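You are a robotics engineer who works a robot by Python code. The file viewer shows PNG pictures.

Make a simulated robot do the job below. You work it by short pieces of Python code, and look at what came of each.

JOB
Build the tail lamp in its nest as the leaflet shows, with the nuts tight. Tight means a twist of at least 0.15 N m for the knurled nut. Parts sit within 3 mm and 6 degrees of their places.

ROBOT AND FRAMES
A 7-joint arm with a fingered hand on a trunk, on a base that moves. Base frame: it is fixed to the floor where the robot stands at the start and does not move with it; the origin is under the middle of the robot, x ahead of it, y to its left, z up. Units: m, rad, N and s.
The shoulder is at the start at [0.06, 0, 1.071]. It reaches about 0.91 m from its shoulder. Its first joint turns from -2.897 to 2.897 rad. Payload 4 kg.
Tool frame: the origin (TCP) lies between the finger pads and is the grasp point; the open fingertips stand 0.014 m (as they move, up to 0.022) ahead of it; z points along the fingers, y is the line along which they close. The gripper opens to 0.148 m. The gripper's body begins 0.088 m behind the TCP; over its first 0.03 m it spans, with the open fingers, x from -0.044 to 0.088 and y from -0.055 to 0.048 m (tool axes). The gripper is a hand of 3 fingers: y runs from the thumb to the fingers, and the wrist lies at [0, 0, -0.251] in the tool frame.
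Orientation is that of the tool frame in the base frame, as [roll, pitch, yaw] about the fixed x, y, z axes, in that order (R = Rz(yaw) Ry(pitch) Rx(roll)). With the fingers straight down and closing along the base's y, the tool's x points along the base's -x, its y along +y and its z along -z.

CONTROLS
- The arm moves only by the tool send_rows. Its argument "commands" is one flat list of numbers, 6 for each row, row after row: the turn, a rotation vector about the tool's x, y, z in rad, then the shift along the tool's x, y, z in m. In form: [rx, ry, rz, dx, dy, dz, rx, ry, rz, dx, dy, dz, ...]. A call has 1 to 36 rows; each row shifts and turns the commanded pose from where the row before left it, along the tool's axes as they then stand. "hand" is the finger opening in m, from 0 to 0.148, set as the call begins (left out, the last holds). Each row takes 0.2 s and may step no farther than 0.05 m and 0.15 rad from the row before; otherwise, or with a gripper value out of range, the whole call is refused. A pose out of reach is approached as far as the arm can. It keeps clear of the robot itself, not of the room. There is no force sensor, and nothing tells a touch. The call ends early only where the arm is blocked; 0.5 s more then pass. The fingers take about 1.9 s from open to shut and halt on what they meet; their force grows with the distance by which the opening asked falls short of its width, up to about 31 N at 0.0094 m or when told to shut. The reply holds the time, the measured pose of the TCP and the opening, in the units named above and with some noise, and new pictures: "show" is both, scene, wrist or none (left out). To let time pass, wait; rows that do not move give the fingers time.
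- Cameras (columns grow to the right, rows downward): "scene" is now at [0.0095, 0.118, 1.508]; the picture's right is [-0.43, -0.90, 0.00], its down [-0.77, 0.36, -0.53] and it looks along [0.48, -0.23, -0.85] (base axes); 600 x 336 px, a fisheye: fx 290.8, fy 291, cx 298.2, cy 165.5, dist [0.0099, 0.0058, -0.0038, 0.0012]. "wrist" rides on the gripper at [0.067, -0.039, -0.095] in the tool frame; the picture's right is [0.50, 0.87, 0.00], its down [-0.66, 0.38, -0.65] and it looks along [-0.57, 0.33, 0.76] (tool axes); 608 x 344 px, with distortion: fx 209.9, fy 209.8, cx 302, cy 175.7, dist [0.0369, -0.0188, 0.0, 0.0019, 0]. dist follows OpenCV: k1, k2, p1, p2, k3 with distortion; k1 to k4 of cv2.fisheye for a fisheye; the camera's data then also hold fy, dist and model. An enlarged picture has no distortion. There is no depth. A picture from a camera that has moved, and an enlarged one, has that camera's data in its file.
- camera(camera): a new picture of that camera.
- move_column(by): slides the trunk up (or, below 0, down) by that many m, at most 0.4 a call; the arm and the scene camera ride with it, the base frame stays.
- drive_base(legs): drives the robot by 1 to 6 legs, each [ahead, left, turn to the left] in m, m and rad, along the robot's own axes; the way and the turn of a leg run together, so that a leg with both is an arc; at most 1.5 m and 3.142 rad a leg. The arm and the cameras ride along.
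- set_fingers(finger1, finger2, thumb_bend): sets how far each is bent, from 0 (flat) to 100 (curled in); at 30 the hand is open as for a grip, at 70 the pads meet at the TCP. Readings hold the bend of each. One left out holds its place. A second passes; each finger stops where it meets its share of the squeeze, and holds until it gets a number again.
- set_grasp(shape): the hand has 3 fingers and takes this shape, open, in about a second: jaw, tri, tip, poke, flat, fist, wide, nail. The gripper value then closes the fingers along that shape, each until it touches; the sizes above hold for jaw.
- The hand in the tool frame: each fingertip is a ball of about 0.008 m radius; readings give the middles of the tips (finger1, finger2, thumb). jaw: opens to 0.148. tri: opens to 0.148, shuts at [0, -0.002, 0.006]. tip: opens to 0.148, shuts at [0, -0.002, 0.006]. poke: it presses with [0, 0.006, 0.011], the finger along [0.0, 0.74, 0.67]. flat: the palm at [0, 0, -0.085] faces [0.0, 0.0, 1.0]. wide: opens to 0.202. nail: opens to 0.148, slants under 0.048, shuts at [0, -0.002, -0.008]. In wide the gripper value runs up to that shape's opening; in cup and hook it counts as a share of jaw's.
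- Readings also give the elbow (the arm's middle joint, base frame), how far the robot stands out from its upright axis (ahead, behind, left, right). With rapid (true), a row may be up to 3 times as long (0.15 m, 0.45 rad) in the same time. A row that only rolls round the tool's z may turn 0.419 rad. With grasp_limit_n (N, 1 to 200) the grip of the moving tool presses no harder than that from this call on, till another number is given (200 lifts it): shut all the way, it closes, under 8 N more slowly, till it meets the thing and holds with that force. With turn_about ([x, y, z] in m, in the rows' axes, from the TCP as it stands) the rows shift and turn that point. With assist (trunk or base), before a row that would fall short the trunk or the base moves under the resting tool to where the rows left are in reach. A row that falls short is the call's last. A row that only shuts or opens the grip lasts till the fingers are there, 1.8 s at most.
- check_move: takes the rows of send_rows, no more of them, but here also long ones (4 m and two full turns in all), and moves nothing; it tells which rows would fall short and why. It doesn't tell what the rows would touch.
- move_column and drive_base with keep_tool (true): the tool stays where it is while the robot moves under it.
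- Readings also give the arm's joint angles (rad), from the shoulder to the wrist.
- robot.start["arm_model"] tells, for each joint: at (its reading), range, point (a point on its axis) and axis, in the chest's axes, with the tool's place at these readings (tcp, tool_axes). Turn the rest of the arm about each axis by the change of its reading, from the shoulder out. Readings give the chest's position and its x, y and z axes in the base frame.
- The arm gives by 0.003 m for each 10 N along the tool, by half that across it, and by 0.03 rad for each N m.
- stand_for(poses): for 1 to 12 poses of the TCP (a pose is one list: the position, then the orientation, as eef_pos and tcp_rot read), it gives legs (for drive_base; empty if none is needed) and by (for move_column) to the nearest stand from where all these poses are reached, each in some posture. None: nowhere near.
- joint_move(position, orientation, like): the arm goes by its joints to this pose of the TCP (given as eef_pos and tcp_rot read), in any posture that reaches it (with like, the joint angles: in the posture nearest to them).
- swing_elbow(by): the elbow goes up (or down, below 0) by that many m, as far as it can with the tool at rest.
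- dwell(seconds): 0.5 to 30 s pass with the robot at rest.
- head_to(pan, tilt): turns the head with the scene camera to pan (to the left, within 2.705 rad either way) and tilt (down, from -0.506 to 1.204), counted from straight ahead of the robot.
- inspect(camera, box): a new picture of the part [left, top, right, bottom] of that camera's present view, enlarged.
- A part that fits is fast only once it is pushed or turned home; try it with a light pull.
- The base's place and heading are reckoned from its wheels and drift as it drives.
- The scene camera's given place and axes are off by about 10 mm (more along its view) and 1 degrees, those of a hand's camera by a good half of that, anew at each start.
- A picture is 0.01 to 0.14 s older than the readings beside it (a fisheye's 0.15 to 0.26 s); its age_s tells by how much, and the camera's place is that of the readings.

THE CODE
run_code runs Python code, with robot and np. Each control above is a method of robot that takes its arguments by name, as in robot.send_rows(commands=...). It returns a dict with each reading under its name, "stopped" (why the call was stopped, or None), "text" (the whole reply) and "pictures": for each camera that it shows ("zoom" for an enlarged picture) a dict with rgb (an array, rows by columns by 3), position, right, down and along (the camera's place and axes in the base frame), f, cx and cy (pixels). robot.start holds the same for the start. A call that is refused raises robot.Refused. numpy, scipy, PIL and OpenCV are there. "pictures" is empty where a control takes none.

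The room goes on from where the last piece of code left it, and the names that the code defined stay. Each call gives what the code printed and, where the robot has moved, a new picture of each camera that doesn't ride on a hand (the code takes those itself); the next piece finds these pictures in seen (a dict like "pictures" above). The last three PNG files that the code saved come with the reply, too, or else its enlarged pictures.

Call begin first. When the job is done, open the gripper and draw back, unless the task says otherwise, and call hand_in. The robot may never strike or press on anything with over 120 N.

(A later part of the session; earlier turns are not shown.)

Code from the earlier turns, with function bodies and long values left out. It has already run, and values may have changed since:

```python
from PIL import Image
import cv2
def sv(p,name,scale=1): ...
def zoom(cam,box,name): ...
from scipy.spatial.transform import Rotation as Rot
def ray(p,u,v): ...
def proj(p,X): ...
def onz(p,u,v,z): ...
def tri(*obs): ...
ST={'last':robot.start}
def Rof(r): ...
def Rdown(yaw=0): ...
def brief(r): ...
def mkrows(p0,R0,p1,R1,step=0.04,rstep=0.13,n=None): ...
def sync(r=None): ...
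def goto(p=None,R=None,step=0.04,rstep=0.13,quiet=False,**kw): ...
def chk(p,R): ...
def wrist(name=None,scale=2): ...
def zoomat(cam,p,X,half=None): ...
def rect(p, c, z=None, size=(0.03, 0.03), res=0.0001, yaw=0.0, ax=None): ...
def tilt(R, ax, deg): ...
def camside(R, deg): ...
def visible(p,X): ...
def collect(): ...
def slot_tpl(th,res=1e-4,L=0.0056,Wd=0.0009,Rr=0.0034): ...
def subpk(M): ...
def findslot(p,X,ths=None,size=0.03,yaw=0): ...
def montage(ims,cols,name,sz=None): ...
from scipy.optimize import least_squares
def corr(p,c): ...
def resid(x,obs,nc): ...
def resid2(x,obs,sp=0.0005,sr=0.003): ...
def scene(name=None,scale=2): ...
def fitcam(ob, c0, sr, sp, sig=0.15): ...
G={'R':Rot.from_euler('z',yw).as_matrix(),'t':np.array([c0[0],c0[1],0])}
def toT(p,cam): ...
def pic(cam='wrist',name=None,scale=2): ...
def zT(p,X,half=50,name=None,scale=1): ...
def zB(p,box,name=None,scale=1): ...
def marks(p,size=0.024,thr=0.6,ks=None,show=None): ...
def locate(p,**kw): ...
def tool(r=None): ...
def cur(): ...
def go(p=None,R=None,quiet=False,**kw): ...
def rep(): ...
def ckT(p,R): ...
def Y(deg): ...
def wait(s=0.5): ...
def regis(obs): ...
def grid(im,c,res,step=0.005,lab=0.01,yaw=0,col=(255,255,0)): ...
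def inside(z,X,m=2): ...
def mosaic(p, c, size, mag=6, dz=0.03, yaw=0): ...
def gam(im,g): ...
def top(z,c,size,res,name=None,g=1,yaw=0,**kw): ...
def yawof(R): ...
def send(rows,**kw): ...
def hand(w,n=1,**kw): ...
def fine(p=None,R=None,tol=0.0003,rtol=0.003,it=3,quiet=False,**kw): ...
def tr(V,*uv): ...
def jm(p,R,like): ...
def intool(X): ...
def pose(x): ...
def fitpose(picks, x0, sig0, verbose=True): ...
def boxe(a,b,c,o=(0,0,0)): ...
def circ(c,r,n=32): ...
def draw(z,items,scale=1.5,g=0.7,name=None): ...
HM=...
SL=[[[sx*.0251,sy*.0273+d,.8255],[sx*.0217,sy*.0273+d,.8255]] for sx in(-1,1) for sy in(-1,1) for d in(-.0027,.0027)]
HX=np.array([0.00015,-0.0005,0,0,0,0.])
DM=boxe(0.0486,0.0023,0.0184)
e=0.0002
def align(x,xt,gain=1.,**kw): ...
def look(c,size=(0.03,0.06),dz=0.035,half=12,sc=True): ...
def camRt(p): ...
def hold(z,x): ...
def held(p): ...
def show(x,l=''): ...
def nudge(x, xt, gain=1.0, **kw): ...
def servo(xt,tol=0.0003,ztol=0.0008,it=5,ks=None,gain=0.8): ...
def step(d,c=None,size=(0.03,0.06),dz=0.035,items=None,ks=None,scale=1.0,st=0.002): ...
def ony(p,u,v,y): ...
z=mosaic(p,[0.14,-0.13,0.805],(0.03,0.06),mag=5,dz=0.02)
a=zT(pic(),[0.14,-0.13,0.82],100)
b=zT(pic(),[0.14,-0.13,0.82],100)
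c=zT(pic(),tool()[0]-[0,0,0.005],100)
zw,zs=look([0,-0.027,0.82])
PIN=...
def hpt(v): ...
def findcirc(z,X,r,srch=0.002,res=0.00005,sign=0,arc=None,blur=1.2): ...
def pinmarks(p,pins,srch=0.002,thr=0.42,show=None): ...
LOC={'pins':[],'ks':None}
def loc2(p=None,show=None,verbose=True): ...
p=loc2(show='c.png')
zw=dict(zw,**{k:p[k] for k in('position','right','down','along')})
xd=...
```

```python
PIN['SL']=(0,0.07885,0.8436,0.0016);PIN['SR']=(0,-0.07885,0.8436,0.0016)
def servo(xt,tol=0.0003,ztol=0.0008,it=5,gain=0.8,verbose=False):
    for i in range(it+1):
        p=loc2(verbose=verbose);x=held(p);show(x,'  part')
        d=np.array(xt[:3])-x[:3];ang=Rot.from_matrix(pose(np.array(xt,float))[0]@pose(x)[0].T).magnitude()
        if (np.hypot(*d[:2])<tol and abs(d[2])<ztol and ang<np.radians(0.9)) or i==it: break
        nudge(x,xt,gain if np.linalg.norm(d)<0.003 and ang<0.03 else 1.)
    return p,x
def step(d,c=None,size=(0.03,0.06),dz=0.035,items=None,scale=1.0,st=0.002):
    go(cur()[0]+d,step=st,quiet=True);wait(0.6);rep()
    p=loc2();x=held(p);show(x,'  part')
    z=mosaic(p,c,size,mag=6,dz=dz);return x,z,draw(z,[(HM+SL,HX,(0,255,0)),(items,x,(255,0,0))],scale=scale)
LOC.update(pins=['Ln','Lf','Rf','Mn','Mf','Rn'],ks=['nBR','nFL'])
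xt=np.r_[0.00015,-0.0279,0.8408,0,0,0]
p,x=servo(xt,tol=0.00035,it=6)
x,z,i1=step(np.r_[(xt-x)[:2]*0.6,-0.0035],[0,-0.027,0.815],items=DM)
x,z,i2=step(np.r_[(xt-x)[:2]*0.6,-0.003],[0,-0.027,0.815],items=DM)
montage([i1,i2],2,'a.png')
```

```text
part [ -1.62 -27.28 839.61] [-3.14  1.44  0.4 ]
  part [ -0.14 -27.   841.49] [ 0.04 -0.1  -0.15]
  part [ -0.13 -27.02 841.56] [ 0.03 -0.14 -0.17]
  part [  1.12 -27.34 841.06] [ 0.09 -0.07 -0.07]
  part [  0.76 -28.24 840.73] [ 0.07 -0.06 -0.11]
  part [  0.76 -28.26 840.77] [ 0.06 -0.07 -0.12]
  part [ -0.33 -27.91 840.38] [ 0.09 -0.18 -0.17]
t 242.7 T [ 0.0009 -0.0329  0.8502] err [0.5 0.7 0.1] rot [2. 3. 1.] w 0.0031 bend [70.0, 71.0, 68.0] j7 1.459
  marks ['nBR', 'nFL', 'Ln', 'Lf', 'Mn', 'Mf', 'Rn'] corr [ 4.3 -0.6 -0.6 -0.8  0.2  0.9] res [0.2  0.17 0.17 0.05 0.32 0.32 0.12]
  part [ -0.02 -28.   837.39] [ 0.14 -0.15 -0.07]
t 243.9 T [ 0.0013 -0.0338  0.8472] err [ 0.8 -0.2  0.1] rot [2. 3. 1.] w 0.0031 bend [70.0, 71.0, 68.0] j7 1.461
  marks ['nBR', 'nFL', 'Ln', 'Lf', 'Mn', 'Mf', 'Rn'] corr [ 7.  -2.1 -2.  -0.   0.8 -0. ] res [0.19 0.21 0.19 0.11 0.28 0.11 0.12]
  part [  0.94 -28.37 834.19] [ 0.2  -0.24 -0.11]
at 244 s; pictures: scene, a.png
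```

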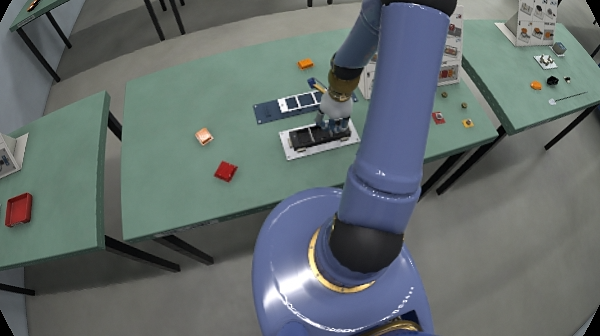

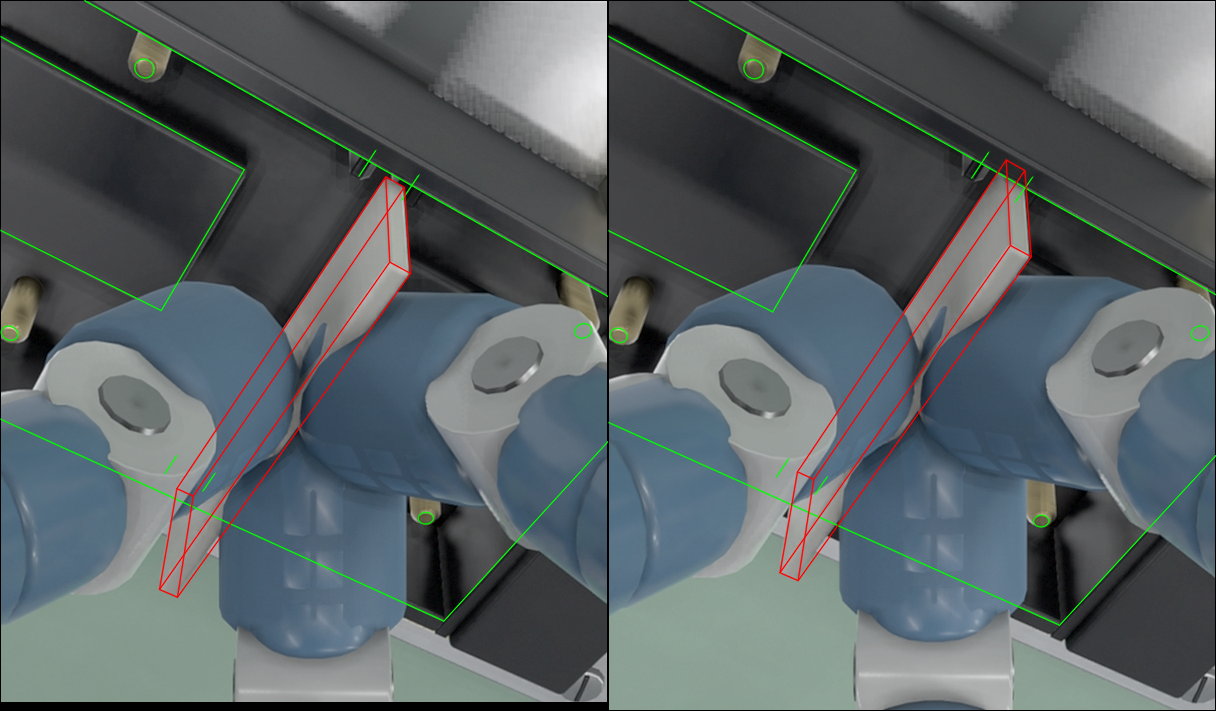

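```python
x,z,i1=step(np.r_[(xt-x)[:2]*0.7,-0.006],[0,-0.027,0.81],items=DM)
x,z,i2=step(np.r_[(xt-x)[:2]*0.5,-0.006],[0,-0.027,0.81],items=DM)
montage([i1,i2],2,'a.png')
```

```text
t 245.6 T [-0.0009 -0.0314  0.8409] err [-0.9  1.8 -0.2] rot [2. 3. 1.] w 0.0031 bend [70.0, 71.0, 68.0] j7 1.463
  marks ['nBR', 'nFL', 'Ln', 'Lf', 'Mn', 'Mf', 'Rn'] corr [ 5.3 -3.5 -3.4  0.1  1.2 -0.8] res [0.85 0.26 0.34 0.2  0.29 0.16 0.19]
  part [ -0.41 -27.87 827.92] [ 0.39 -0.09 -0.07]
t 247.3 T [-0.0008 -0.0335  0.8356] err [-1.  -0.3  0.5] rot [4. 3. 1.] w 0.0031 bend [70.0, 71.0, 68.0] j7 1.463
  marks ['nBR', 'nFL', 'Ln', 'Lf', 'Mn', 'Mf', 'Rn'] corr [ 1.9 -2.8 -2.4 -0.4 -0.6 -0.2] res [1.07 0.62 0.3  0.26 0.09 0.11 0.21]
  part [ -0.31 -28.42 822.54] [ 0.23 -0.01 -0.05]
at 247 s; pictures: scene, a.png
```

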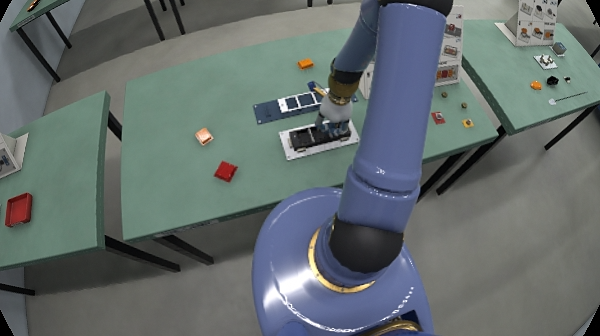

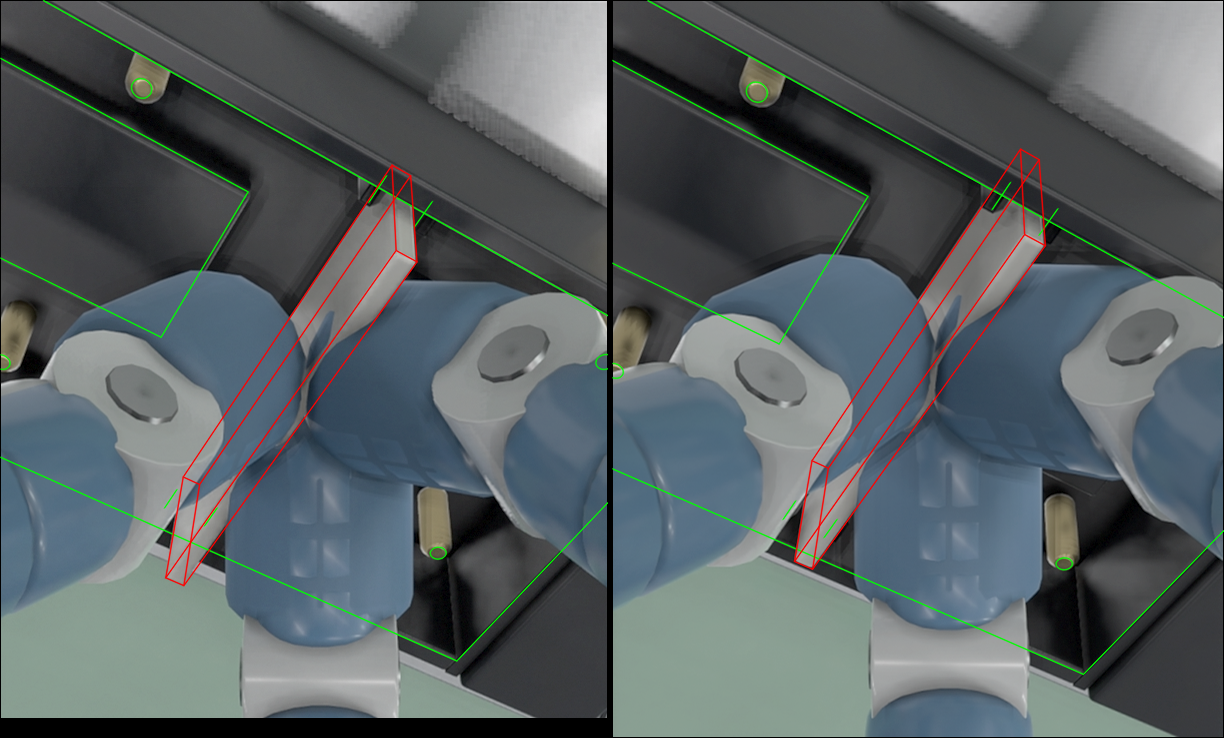

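```python
go(cur()[0]+[0,0,-0.002],step=0.001);wait()
hand(0.012);wait();print(ST['last']['fingertips'])
go(cur()[0]+[0,0,0.016],step=0.004);go(cur()[0]+[0,0,0.035],step=0.015);hand(0.148)
def fithousing(views,pins):
    global HX
    obs=[]
    for p in views: obs+=pinmarks(p,pins,srch=0.0025,thr=0.5)
    picks=[(o[0],PIN[o[3]][:3],o[1],1.5) for o in obs]
    HX=fitpose(picks,HX,np.r_[.003,.003,.0002,1e-5,1e-5,.03],verbose=False);show(HX,'housing (%d marks)'%len(obs))
go([0,0,0.9],Y(-210));wait();p1=locate(pic(),thr=0.68);z1=mosaic(p1,[0,0,0.81],(0.19,0.06),mag=4,dz=0.035)
go([0,0,0.9],Y(-120));go([0,0,0.9],Y(-30));wait();p2=locate(pic(),thr=0.68);z2=mosaic(p2,[0,0,0.81],(0.19,0.06),mag=4,dz=0.035)
fithousing([p1,p2],list(PIN))
DIV=[[np.array(q)+[0,sy*0.0273,0.8202] for q in e_] for e_ in DM for sy in(-1,1)]
montage([draw(z,[(HM,HX,(0,255,0)),(DIV,HX,(255,0,0))],scale=1.2) for z in(z1,z2)],1,'a.png')
```

```text
t 248.1 T [ 0.     -0.0324  0.8343] err [-0.2  0.8  1.2] rot [2. 3. 1.] w 0.0031 bend [70.0, 71.0, 68.0] j7 1.466
[[0.0111, 0.0066, 0.0048], [-0.011, 0.0076, 0.0047], [-0.0007, -0.0146, 0.0063]]
t 251.4 T [ 0.0005 -0.0343  0.8494] err [ 0.3 -1.   0.3] rot [2. 3. 1.] w 0.011 bend [67.0, 67.0, 67.0] j7 1.45
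t 252.5 T [-0.0016 -0.0359  0.8848] err [-1.8 -2.7  0.7] rot [2. 3. 1.] w 0.011 bend [67.0, 67.0, 67.0] j7 1.415
t 255.9 T [-0.0009 -0.0006  0.8999] err [-0.9 -0.6 -0.1] rot [ 3.  3. -3.] w 0.1474 bend [30.0, 30.0, 30.0] j7 1.998
wrist marks ['nBL', 'nBR', 'nFL', 'nFR'] corr [-0.2 -1.7 -0.2 -0.  -0.5 -0.4] res 0.2
t 259.3 T [-0.0003 -0.0001  0.897 ] err [-0.3 -0.1 -3. ] rot [3. 3. 2.] w 0.1474 bend [30.0, 30.0, 30.0] j7 0.735
t 262.2 T [-0.0003 -0.0006  0.8997] err [-0.3 -0.6 -0.3] rot [ 4.  6. -4.] w 0.1474 bend [30.0, 30.0, 30.0] j7 -0.536
wrist marks ['nBL', 'nBR', 'nFL', 'nFR', 'sFL', 'sFR', 'sBR'] corr [ 1.4  1.9 -2.9  0.6  0.9 -0.2] res 0.38
housing (8 marks) [ 0.33 -0.26 -0.03] [-0.   -0.    0.33]
at 263 s; pictures: scene, a.png
```

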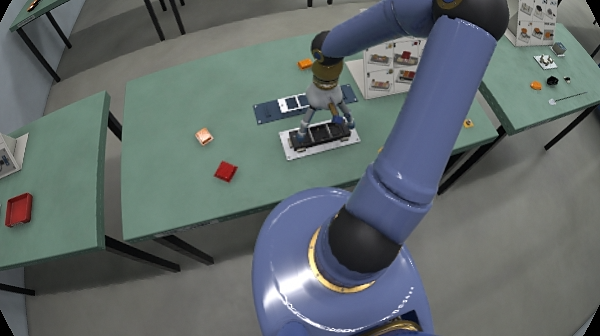

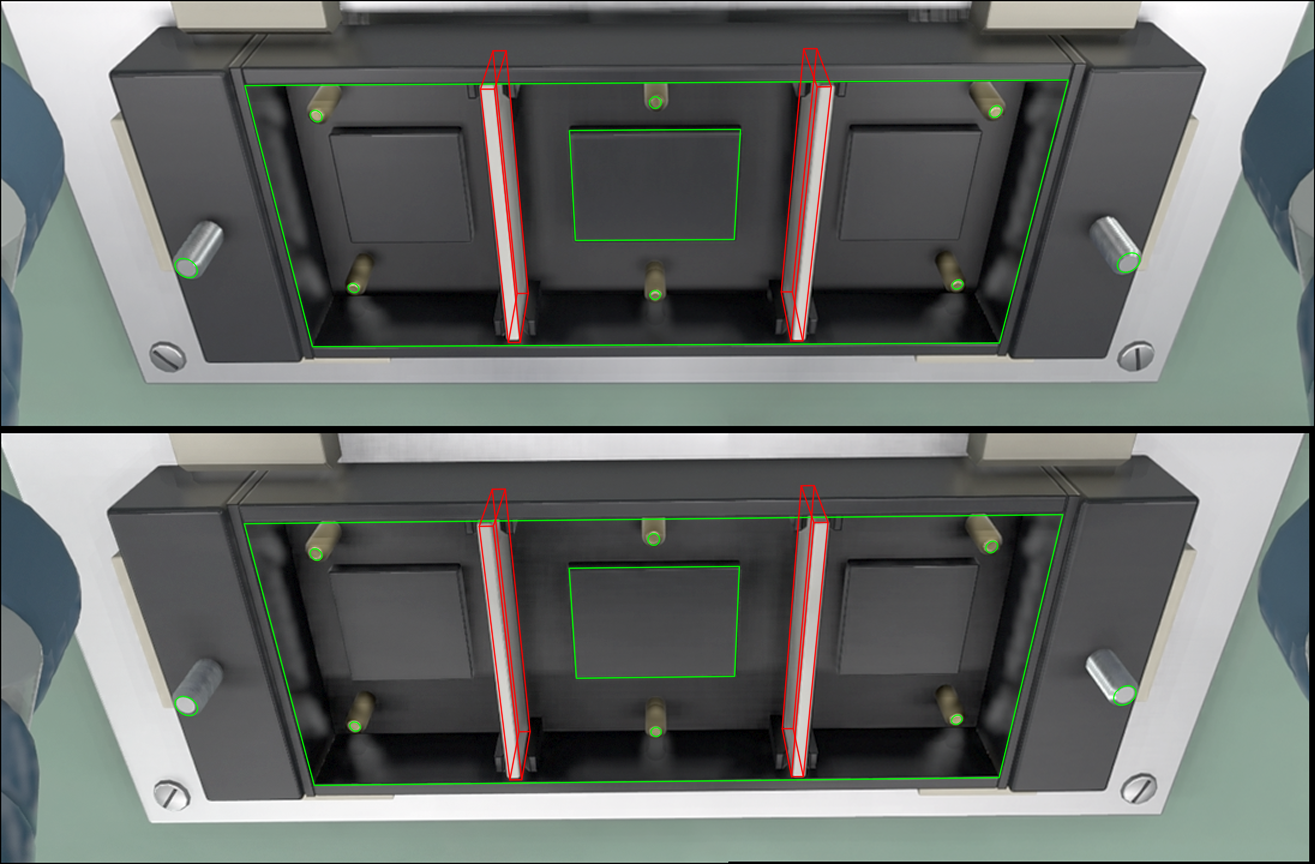

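```python
def drive(a,l):
    r=robot.drive_base(legs=[[a,l,0]]);ST['last']=r;r=wait(0.5);sync();print(r['stopped'],r['robot x, y, heading'],'T base',G['R'].T@(np.r_[r['robot x, y, heading'][:2],0]-G['t']))
def reg(yaws=(-30,-110,-190),at=(0,0,0.92)):
    ob=[]
    for y in yaws:
        go(at,Y(y),quiet=True);wait();ob+=marks(pic(),size=0.03,thr=0.68,ks=['nBL','nBR','nFL','nFR'])
    regis(ob)
go([-0.02,0.05,0.98],Y(-60))
drive(-0.044,-0.223)
r=robot.head_to(pan=-0.15,tilt=1.05)
go([-0.02,-0.05,0.95],Y(-30));reg()
print(ST['last']['joint angles'])
```

```text
t 264.1 T [-0.0176  0.051   0.9816] err [2.4 1.  1.6] rot [ 0. -1. -6.] w 0.1474 bend [30.0, 30.0, 30.0] j7 -0.159
None [0.0043, -0.1791, -0.215] T base [-0.4731 -0.1521  0.    ]
t 269.5 T [-0.0185 -0.0529  0.947 ] err [ 1.5 -2.9 -3. ] rot [ 3. -4. -1.] w 0.1474 bend [30.0, 30.0, 30.0] j7 -0.199
shift [-0.39  0.03 -1.4 ] rms 0.83 10
[-0.173, 0.552, 0.218, 1.925, -0.182, 0.682, 2.243]
at 278 s; pictures: scene, 975_zoom.png, 976_zoom.png, 977_zoom.png
```

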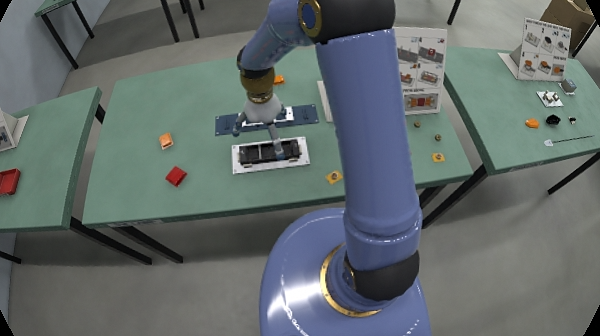

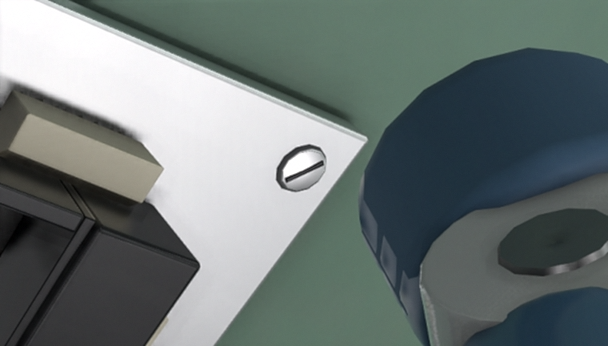

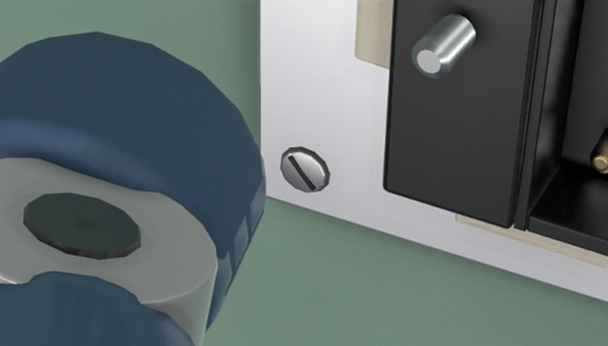

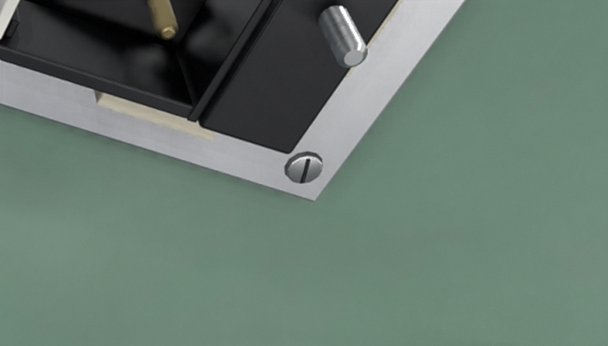

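```python
go([-0.04,-0.2,0.93],Y(-110));go([-0.045,-0.41,0.89],Y(-30));wait();print(ST['last']['joint angles'])
p=pic('wrist','w.png');s=pic('scene')
RB=[mosaic(p,[-0.033,-0.417,0.80],(0.08,0.08),mag=6,dz=0.015)]
sv(RB[0],'a.png')
zB(s,[385,25,450,118],'b.png',1.7);
```

```text
t 280.6 T [-0.0408 -0.2023  0.928 ] err [-0.8 -2.3 -2. ] rot [4. 0. 8.] w 0.1474 bend [30.0, 30.0, 30.0] j7 0.583
t 283.2 T [-0.044  -0.4114  0.8886] err [ 1.  -1.4 -1.4] rot [-0.  1.  4.] w 0.1474 bend [30.0, 30.0, 30.0] j7 -1.049
[1.21, 0.803, 0.784, 1.874, -0.785, 0.806, -1.044]
at 284 s; pictures: scene, w.png, a.png, b.png
```

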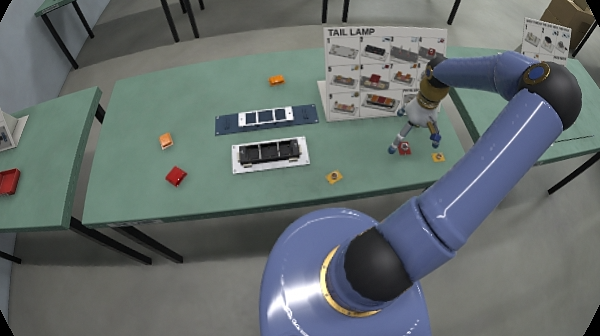

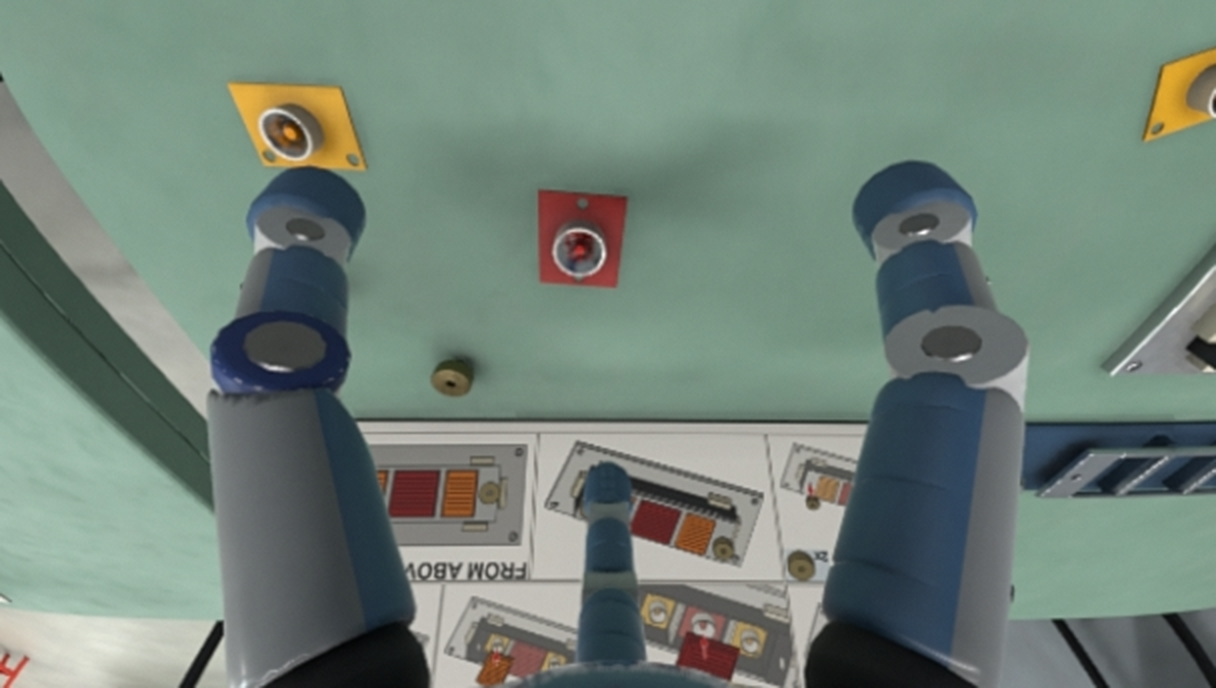

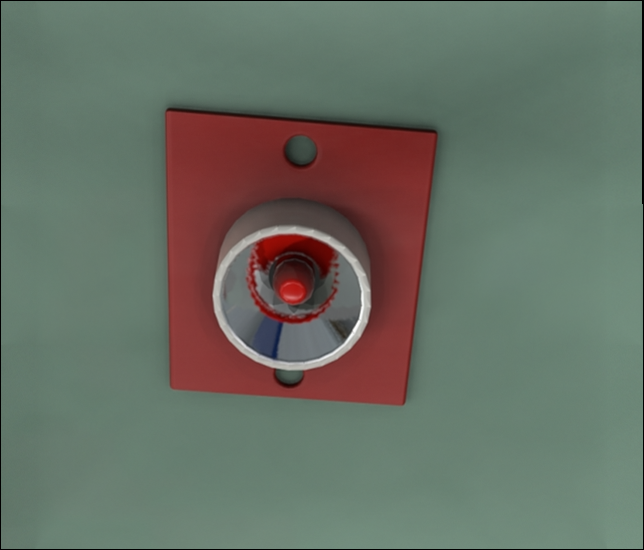

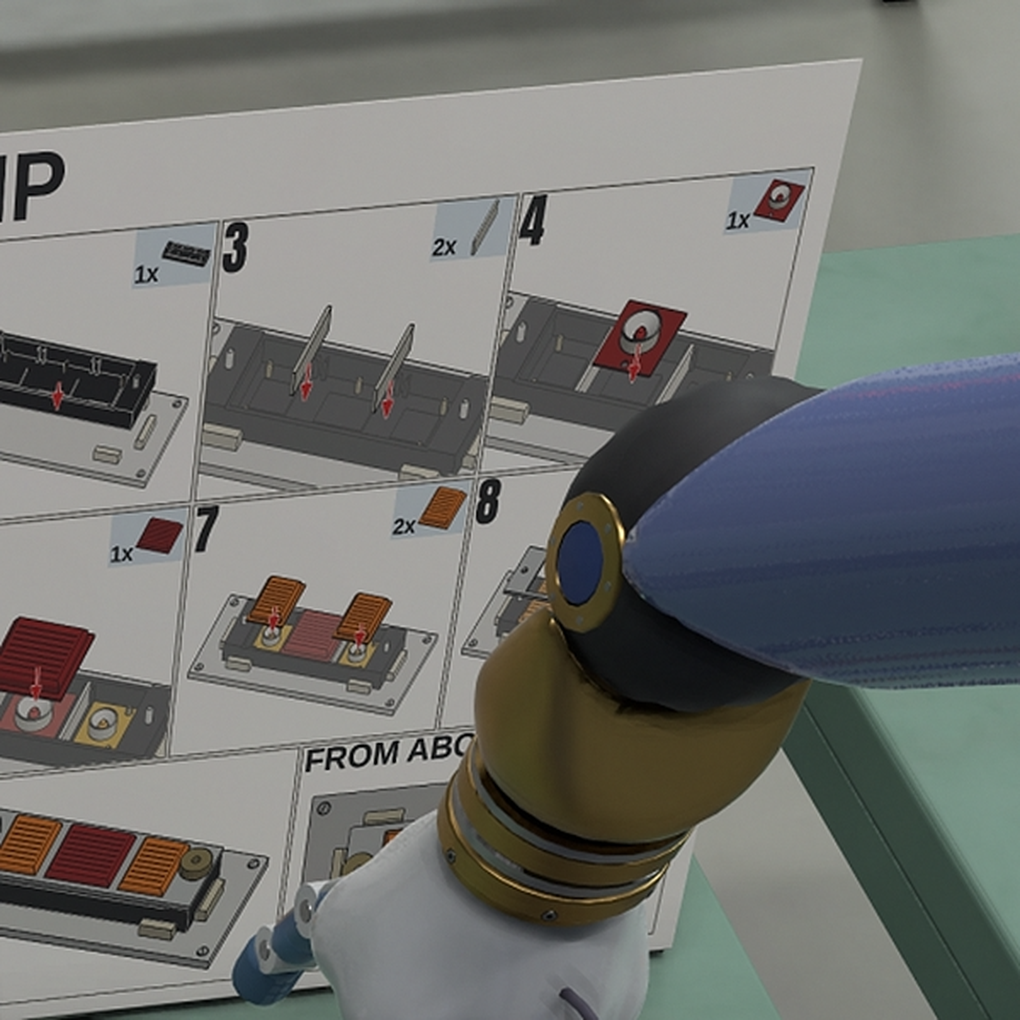

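```python
YB=[mosaic(p,[-0.086,-0.524,0.80],(0.07,0.07),mag=6,dz=0.015)]
go([-0.04,-0.43,0.88],Y(-120));wait();p=pic('wrist','w.png')
RB.append(mosaic(p,[-0.033,-0.417,0.80],(0.08,0.08),mag=6,dz=0.015))
go([-0.04,-0.42,0.88],Y(-200));wait();p=pic('wrist')
RB.append(mosaic(p,[-0.033,-0.417,0.80],(0.08,0.08),mag=6,dz=0.015))
montage([m['rgb'] for m in RB],3,'a.png');print([m['rgb'].shape for m in RB])
Image.fromarray(np.hstack([top(m,[-0.033,-0.42,0.802],(0.06,0.07),0.0001) for m in RB])).save('b.png')
```

```text
t 286.7 T [-0.0385 -0.4307  0.8789] err [ 1.5 -0.7 -1.1] rot [-3.  6.  4.] w 0.1474 bend [30.0, 30.0, 30.0] j7 0.225
t 289.7 T [-0.0409 -0.4215  0.8801] err [-0.9 -1.5  0.1] rot [-0.  1.  2.] w 0.1474 bend [30.0, 30.0, 30.0] j7 1.346
[(550, 644, 3), (658, 750, 3), (726, 725, 3)]
at 290 s; pictures: scene, w.png, b.png
```

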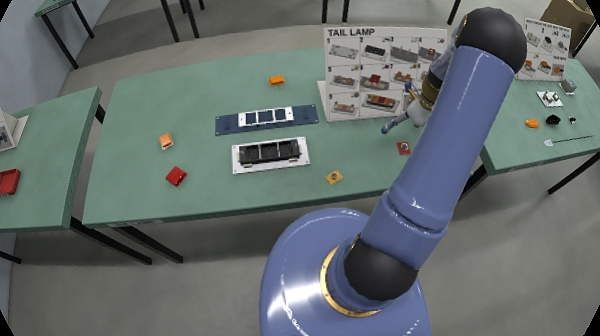

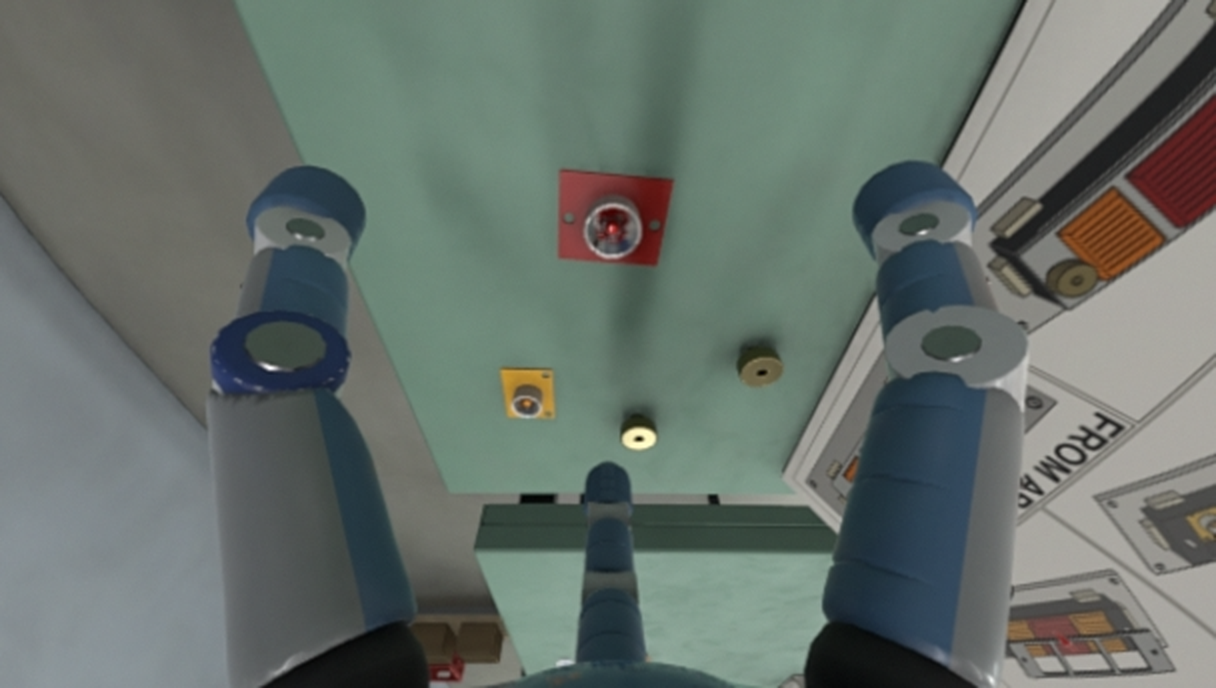

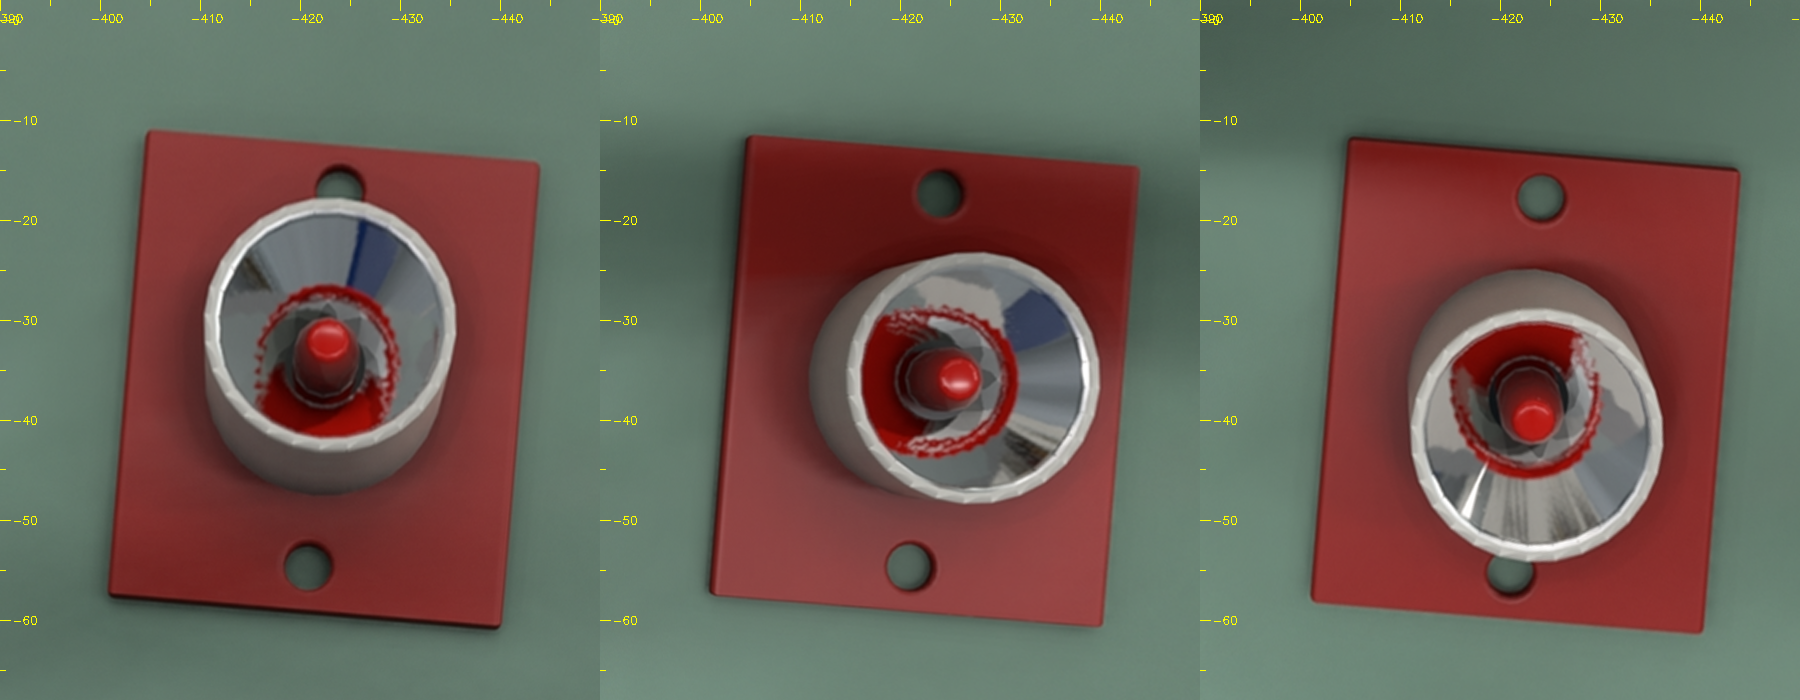

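```python
YB=[]
for yy in(-200,-110,-30):
    go([-0.086,-0.525,0.875],Y(yy));wait();YB.append(mosaic(pic(),[-0.086,-0.528,0.80],(0.06,0.06),mag=6,dz=0.015))
Image.fromarray(np.hstack([top(m,[-0.086,-0.528,0.802],(0.06,0.06),0.0001) for m in YB])).save('b.png')
def rp(V,c,size,res,pts):
    # pts: pixel places in the side-by-side top views -> picks for tri
    out=[];w=int(round(size[0]/res));h=int(round(size[1]/res))
    for i,q in enumerate(pts):
        if q is None: continue
        X=np.array(c)+[-(q[1]-(h-1)/2)*res,-(q[0]-i*w-(w-1)/2)*res,0];out.append((V[i],*proj(V[i],X)[0]))
    X,r=tri(*out);return (X*1000).round(2),round(r.max()*1000,2)
c=[-0.033,-0.42,0.802]
print('cup',rp(RB,c,(0.06,0.07),1e-4,[(330,325),(973,378),(1537,435)]))
print('holeF',rp(RB,c,(0.06,0.07),1e-4,[(340,189),(940,193),(1542,198)]))
print('holeN',rp(RB,c,(0.06,0.07),1e-4,[(308,566),(911,566),(1510,571)]))
print('bulb',rp(RB,c,(0.06,0.07),1e-4,[(327,340),(960,379),(1532,420)]))
```

```text
t 291.2 T [-0.086  -0.5296  0.8768] err [ 0.  -4.6  1.8] rot [ 3. -1.  2.] w 0.1474 bend [30.0, 30.0, 30.0] j7 1.124
t 294.6 T [-0.0859 -0.5263  0.8724] err [ 0.1 -1.3 -2.6] rot [ 0. -2.  2.] w 0.1474 bend [30.0, 30.0, 30.0] j7 -0.152
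t 297.6 T [-0.0865 -0.5266  0.8738] err [-0.5 -1.6 -1.2] rot [ 1. -0.  1.] w 0.1474 bend [30.0, 30.0, 30.0] j7 -1.337
cup (array([ -36.22, -422.42,  812.89]), np.float64(0.21))
holeF (array([ -17.48, -423.97,  802.75]), np.float64(0.24))
holeN (array([ -54.76, -420.92,  802.53]), np.float64(0.15))
bulb (array([ -36.2 , -422.33,  810.13]), np.float64(0.09))
at 298 s; pictures: scene, b.png
```

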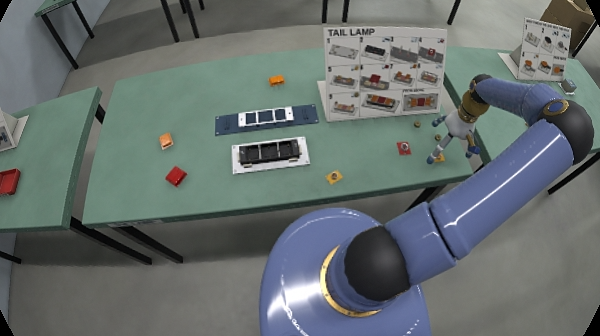

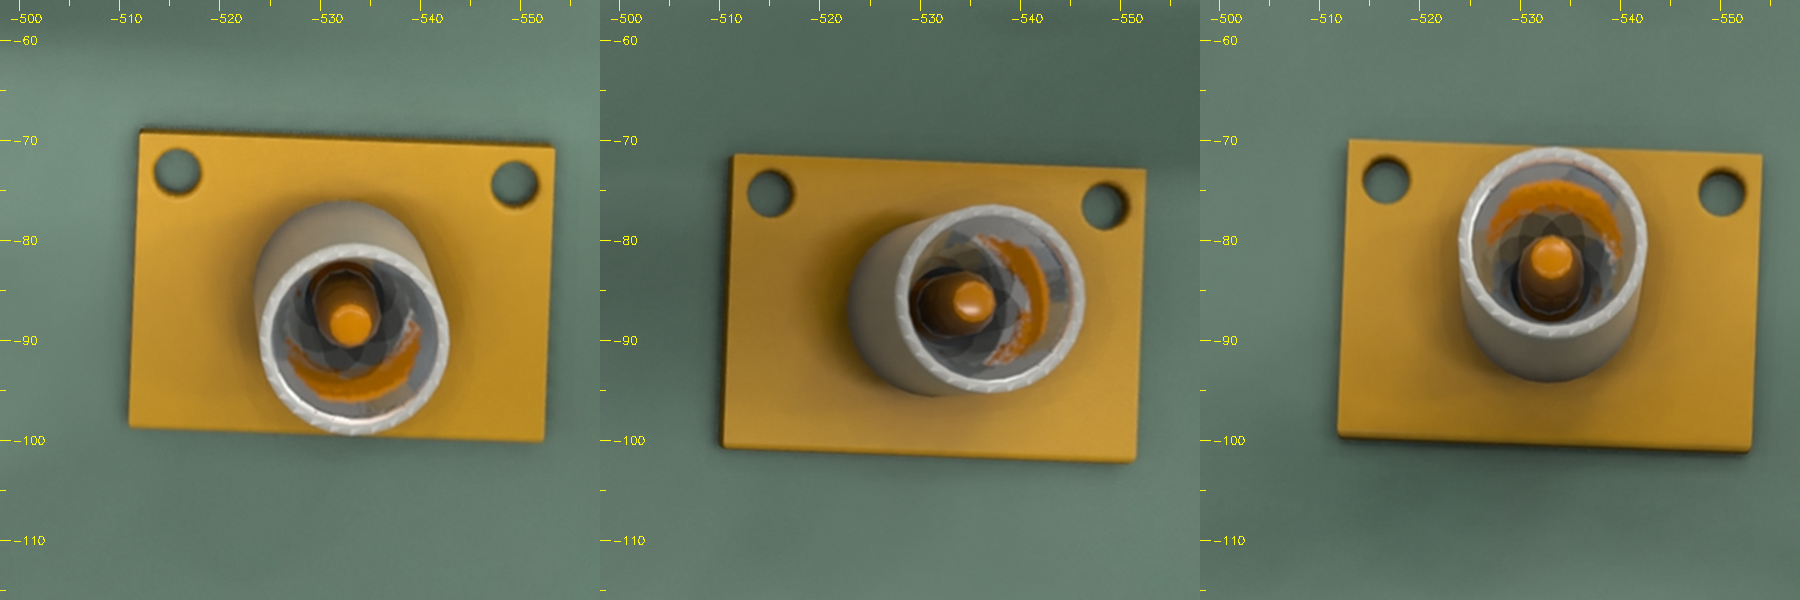

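```python
g=np.arange(-30,30.1,0.5);pts=[]
for y in np.arange(-90,90,0.5):
    for x in(-25.1,-26.5,-27.6,25.1,26.5,27.6): pts.append((x,y,829.3 if abs(y)<69 else 830.8))
for x in np.arange(-25,25.1,0.5):
    for y in(26.15,28.45,66.6,68):
        pts+=[(x,y,829.4),(x,-y,829.4)]
    for y in(69,71,74,78): pts+=[(x,y,830.8),(x,-y,830.8)]
for a in np.linspace(0,6.28,12):
    for z in(836,840,843.6): pts+=[(2.5*np.cos(a),78.85+2.5*np.sin(a),z)]
pts=np.array(pts)
def clear(c,yaw,r,ztip):
    R=Y(yaw);out=[]
    for d,sl,L in[((0.866,0.5),47,24),((-0.866,0.5),47,24),((0,-1),30,18)]:
        u=R@np.array([d[0],d[1],0]);A=np.array([c[0],c[1],ztip])+r*u;ax=u*np.sin(np.radians(sl))+np.array([0,0,np.cos(np.radians(sl))])
        t=np.clip((pts-A)@ax,0,L);out.append((np.linalg.norm(pts-A-t[:,None]*ax,axis=1)-8).min())
    return out
def lowest(c,yaw,r):
    z=845
    while min(clear(c,yaw,r,z))>0 and z>818: z-=0.25
    return z
for nm,c,rs in[('red',(0,0),(18,20.5)),('yel',(0,47.95),(15,17.5))]:
    for r in rs: print(nm,r,[(yw,lowest(c,yw,r)) for yw in range(0,-181,-15)])
```

```text
red 18 [(0, 831.25), (-15, 832.75), (-30, 833.5), (-45, 832.75), (-60, 832.5), (-75, 832.0), (-90, 833.0), (-105, 832.0), (-120, 832.5), (-135, 832.75), (-150, 833.5), (-165, 832.75), (-180, 831.25)]
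red 20.5 [(0, 835.0), (-15, 835.25), (-30, 835.75), (-45, 835.25), (-60, 835.0), (-75, 835.25), (-90, 835.75), (-105, 835.25), (-120, 835.0), (-135, 835.25), (-150, 835.75), (-165, 835.25), (-180, 835.0)]
yel 15 [(0, 836.0), (-15, 835.5), (-30, 835.0), (-45, 838.25), (-60, 842.0), (-75, 838.25), (-90, 835.0), (-105, 835.5), (-120, 836.0), (-135, 835.5), (-150, 835.0), (-165, 836.0), (-180, 836.5)]
yel 17.5 [(0, 837.0), (-15, 836.75), (-30, 836.5), (-45, 840.5), (-60, 844.25), (-75, 840.5), (-90, 836.5), (-105, 836.75), (-120, 837.0), (-135, 836.75), (-150, 836.5), (-165, 837.5), (-180, 840.5)]
at 298 s; pictures: none, as the robot has not moved
```

```python
def sph(z,c,r):
    d=np.array(c)-z['position'];L=np.linalg.norm(d);d/=L;a=np.cross(d,[0,0,1.]);a/=np.linalg.norm(a);b=np.cross(d,a)
    cc=z['position']+d*(L-r*r/L);rr=r*np.sqrt(1-r*r/L/L)
    return [cc+rr*(np.cos(t)*a+np.sin(t)*b) for t in np.linspace(0,2*np.pi,40)]
def tips(): pm,Rm=tool();return [pm+Rm@np.array(t) for t in ST['last']['fingertips']]
def rectm(a,b,z): return [[[-a/2,-b/2,z],[a/2,-b/2,z],[a/2,b/2,z],[-a/2,b/2,z],[-a/2,-b/2,z]]]
RM=rectm(0.0464,0.0395,0)+[circ([sx*0.01875,0,0],0.0025) for sx in(-1,1)]+[circ([0,0,0.0102],0.01185)]
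go([-0.05,-0.45,0.88],Y(-4.7));hand(0.036)
fine([-0.0362,-0.4224,0.835],Y(-4.7),it=2,step=0.015)
z=mosaic(pic(),[-0.036,-0.4224,0.80],(0.07,0.07),mag=6,dz=0.035)
xr=np.r_[-0.0362,-0.4224,0.8027,0,0,np.radians(-4.7)]
draw(z,[(RM,xr,(0,255,0)),([sph(z,t,0.008) for t in tips()],np.zeros(6),(255,0,0))],scale=1.3,name='a.png');print(ST['last']['fingertips'])
```

```text
t 299.3 T [-0.0516 -0.4537  0.8782] err [-1.6 -3.7 -1.8] rot [ 3. -2.  4.] w 0.1474 bend [30.0, 30.0, 30.0] j7 -1.524
it 2 t 305.8 T [-0.0367 -0.423   0.8343] err [-0.5 -0.6 -0.7] rot [ 0. -2.  1.] w 0.0359 bend [61.0, 60.0, 60.0] j7 -1.398
[[0.0213, 0.0135, 0.0056], [-0.0229, 0.0138, 0.0053], [0.0001, -0.026, 0.0065]]
at 306 s; pictures: scene, a.png
```

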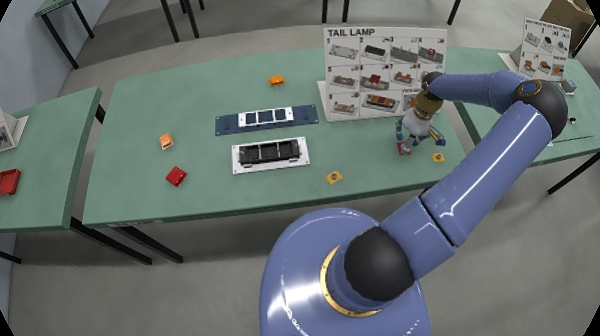

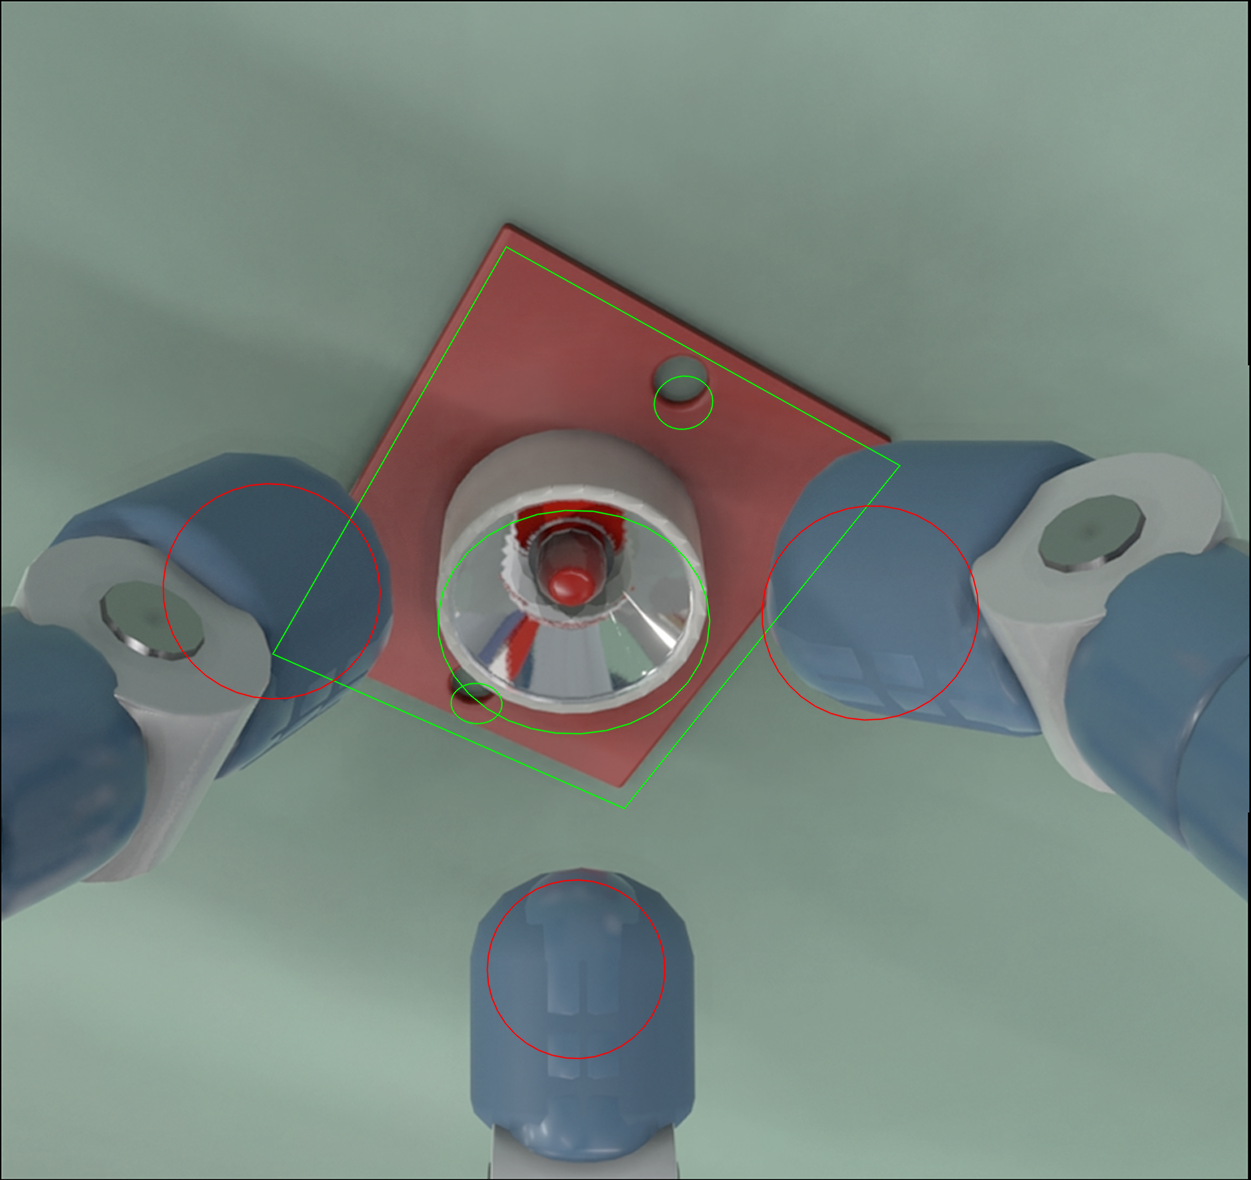

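```python
def edgefit(z,curves,x0,sig0,srch=(8,4,2),nper=40,verbose=True,mask=None,sg=0.7):
    # curves: list of (polyline in the model, polarity or 0); refine a pose on the picture's edges
    zs_=z if isinstance(z,list) else [z];cs_=curves if isinstance(z,list) else [curves];x=np.array(x0,float);x00=x.copy()
    for S in srch:
        R,t=pose(x);dat=[]
        for zz,cc in zip(zs_,cs_):
            I=cv2.GaussianBlur(np.sqrt(zz['rgb'].astype(np.float32)),(0,0),0.9)
            for c in cc:
                c=np.array(c,float);L=np.r_[0,np.cumsum(np.linalg.norm(np.diff(c,axis=0),axis=1))];n=max(3,int(L[-1]/0.0007));s=(np.arange(n)+.5)/n*L[-1]
                P=np.stack([np.interp(s,L,c[:,i]) for i in range(3)],1);Q=np.stack([np.interp(s+1e-5,L,c[:,i]) for i in range(3)],1)
                uv=proj(zz,P@R.T+t);tg=proj(zz,Q@R.T+t)-uv;tg/=np.linalg.norm(tg,axis=1)[:,None];nr=np.stack([-tg[:,1],tg[:,0]],1)
                a=np.arange(-S-1,S+1.01,0.25);U=(uv[:,None]+a[None,:,None]*nr[:,None]).astype(np.float32)
                prof=cv2.remap(I,U[...,0],U[...,1],cv2.INTER_LINEAR);gr=np.linalg.norm(prof[:,8:]-prof[:,:-8],axis=2);aa=a[4:-4]
                j=(gr*np.exp(-0.5*(aa/(S*1.0))**2)).argmax(1);ok=gr[np.arange(n),j]>0.5
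                if ok.any(): dat.append((zz,P[ok],(uv+aa[j][:,None]*nr)[ok],nr[ok]))
        def f(x):
            R,t=pose(x);return np.r_[np.concatenate([((proj(zz,P@R.T+t)-u)*nr).sum(1) for zz,P,u,nr in dat])/sg/2,(x-x00)/sig0]
        s=least_squares(f,x,x_scale=1e-3,loss='cauchy',f_scale=0.7);x=s.x
    r=f(x)[:-6]*sg*2
    if verbose: print('edge fit',(x[:3]*1000).round(2),np.degrees(x[3:]).round(2),'n',len(r),'med',np.median(abs(r)).round(2),'in',(abs(r)<1.2).mean().round(2))
    return x
k=1.3
xr=fitpose([(z,[-.0232,-.01975,0],np.array([508,227])/k,1.5),(z,[-.0232,.01975,0],np.array([892,441])/k,2),(z,[.0232,.01975,0],np.array([621,789])/k,1.5),(z,[-.01875,0,0],np.array([680,381])/k,1.5),(z,[0,0,.0102],np.array([571,596])/k,3)],xr,np.r_[.005,.005,.003,1e-4,1e-4,.1])
xr=edgefit(z,[RM[1],RM[3],[[-.022,-.01975,0],[.003,-.01975,0]],[[.0232,-.008,0],[.0232,.019,0]],[[.022,.01975,0],[.002,.01975,0]]],xr,np.r_[.002,.002,.002,1e-4,1e-4,.1],srch=(4,2))
draw(z,[(RM,xr,(0,255,0))],scale=1.3,name='a.png');print(intool(xr[:3])*1000)
```

```text
pos [ -36.56 -422.68  799.69] rot deg [ 0.   -0.   -4.87] sd [0.27 0.18 0.56] [0.01 0.01 0.22] res [-0.9 -0.7  0.7  1.2  0.1 -1.6  0.3  0.2  0.2  1.9]
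edge fit [ -37.13 -423.02  800.93] [-0.   -0.   -5.22] n 229 med 0.36 in 0.96
[ 0.4553 -0.1026 33.3652]
at 306 s; pictures: a.png
```

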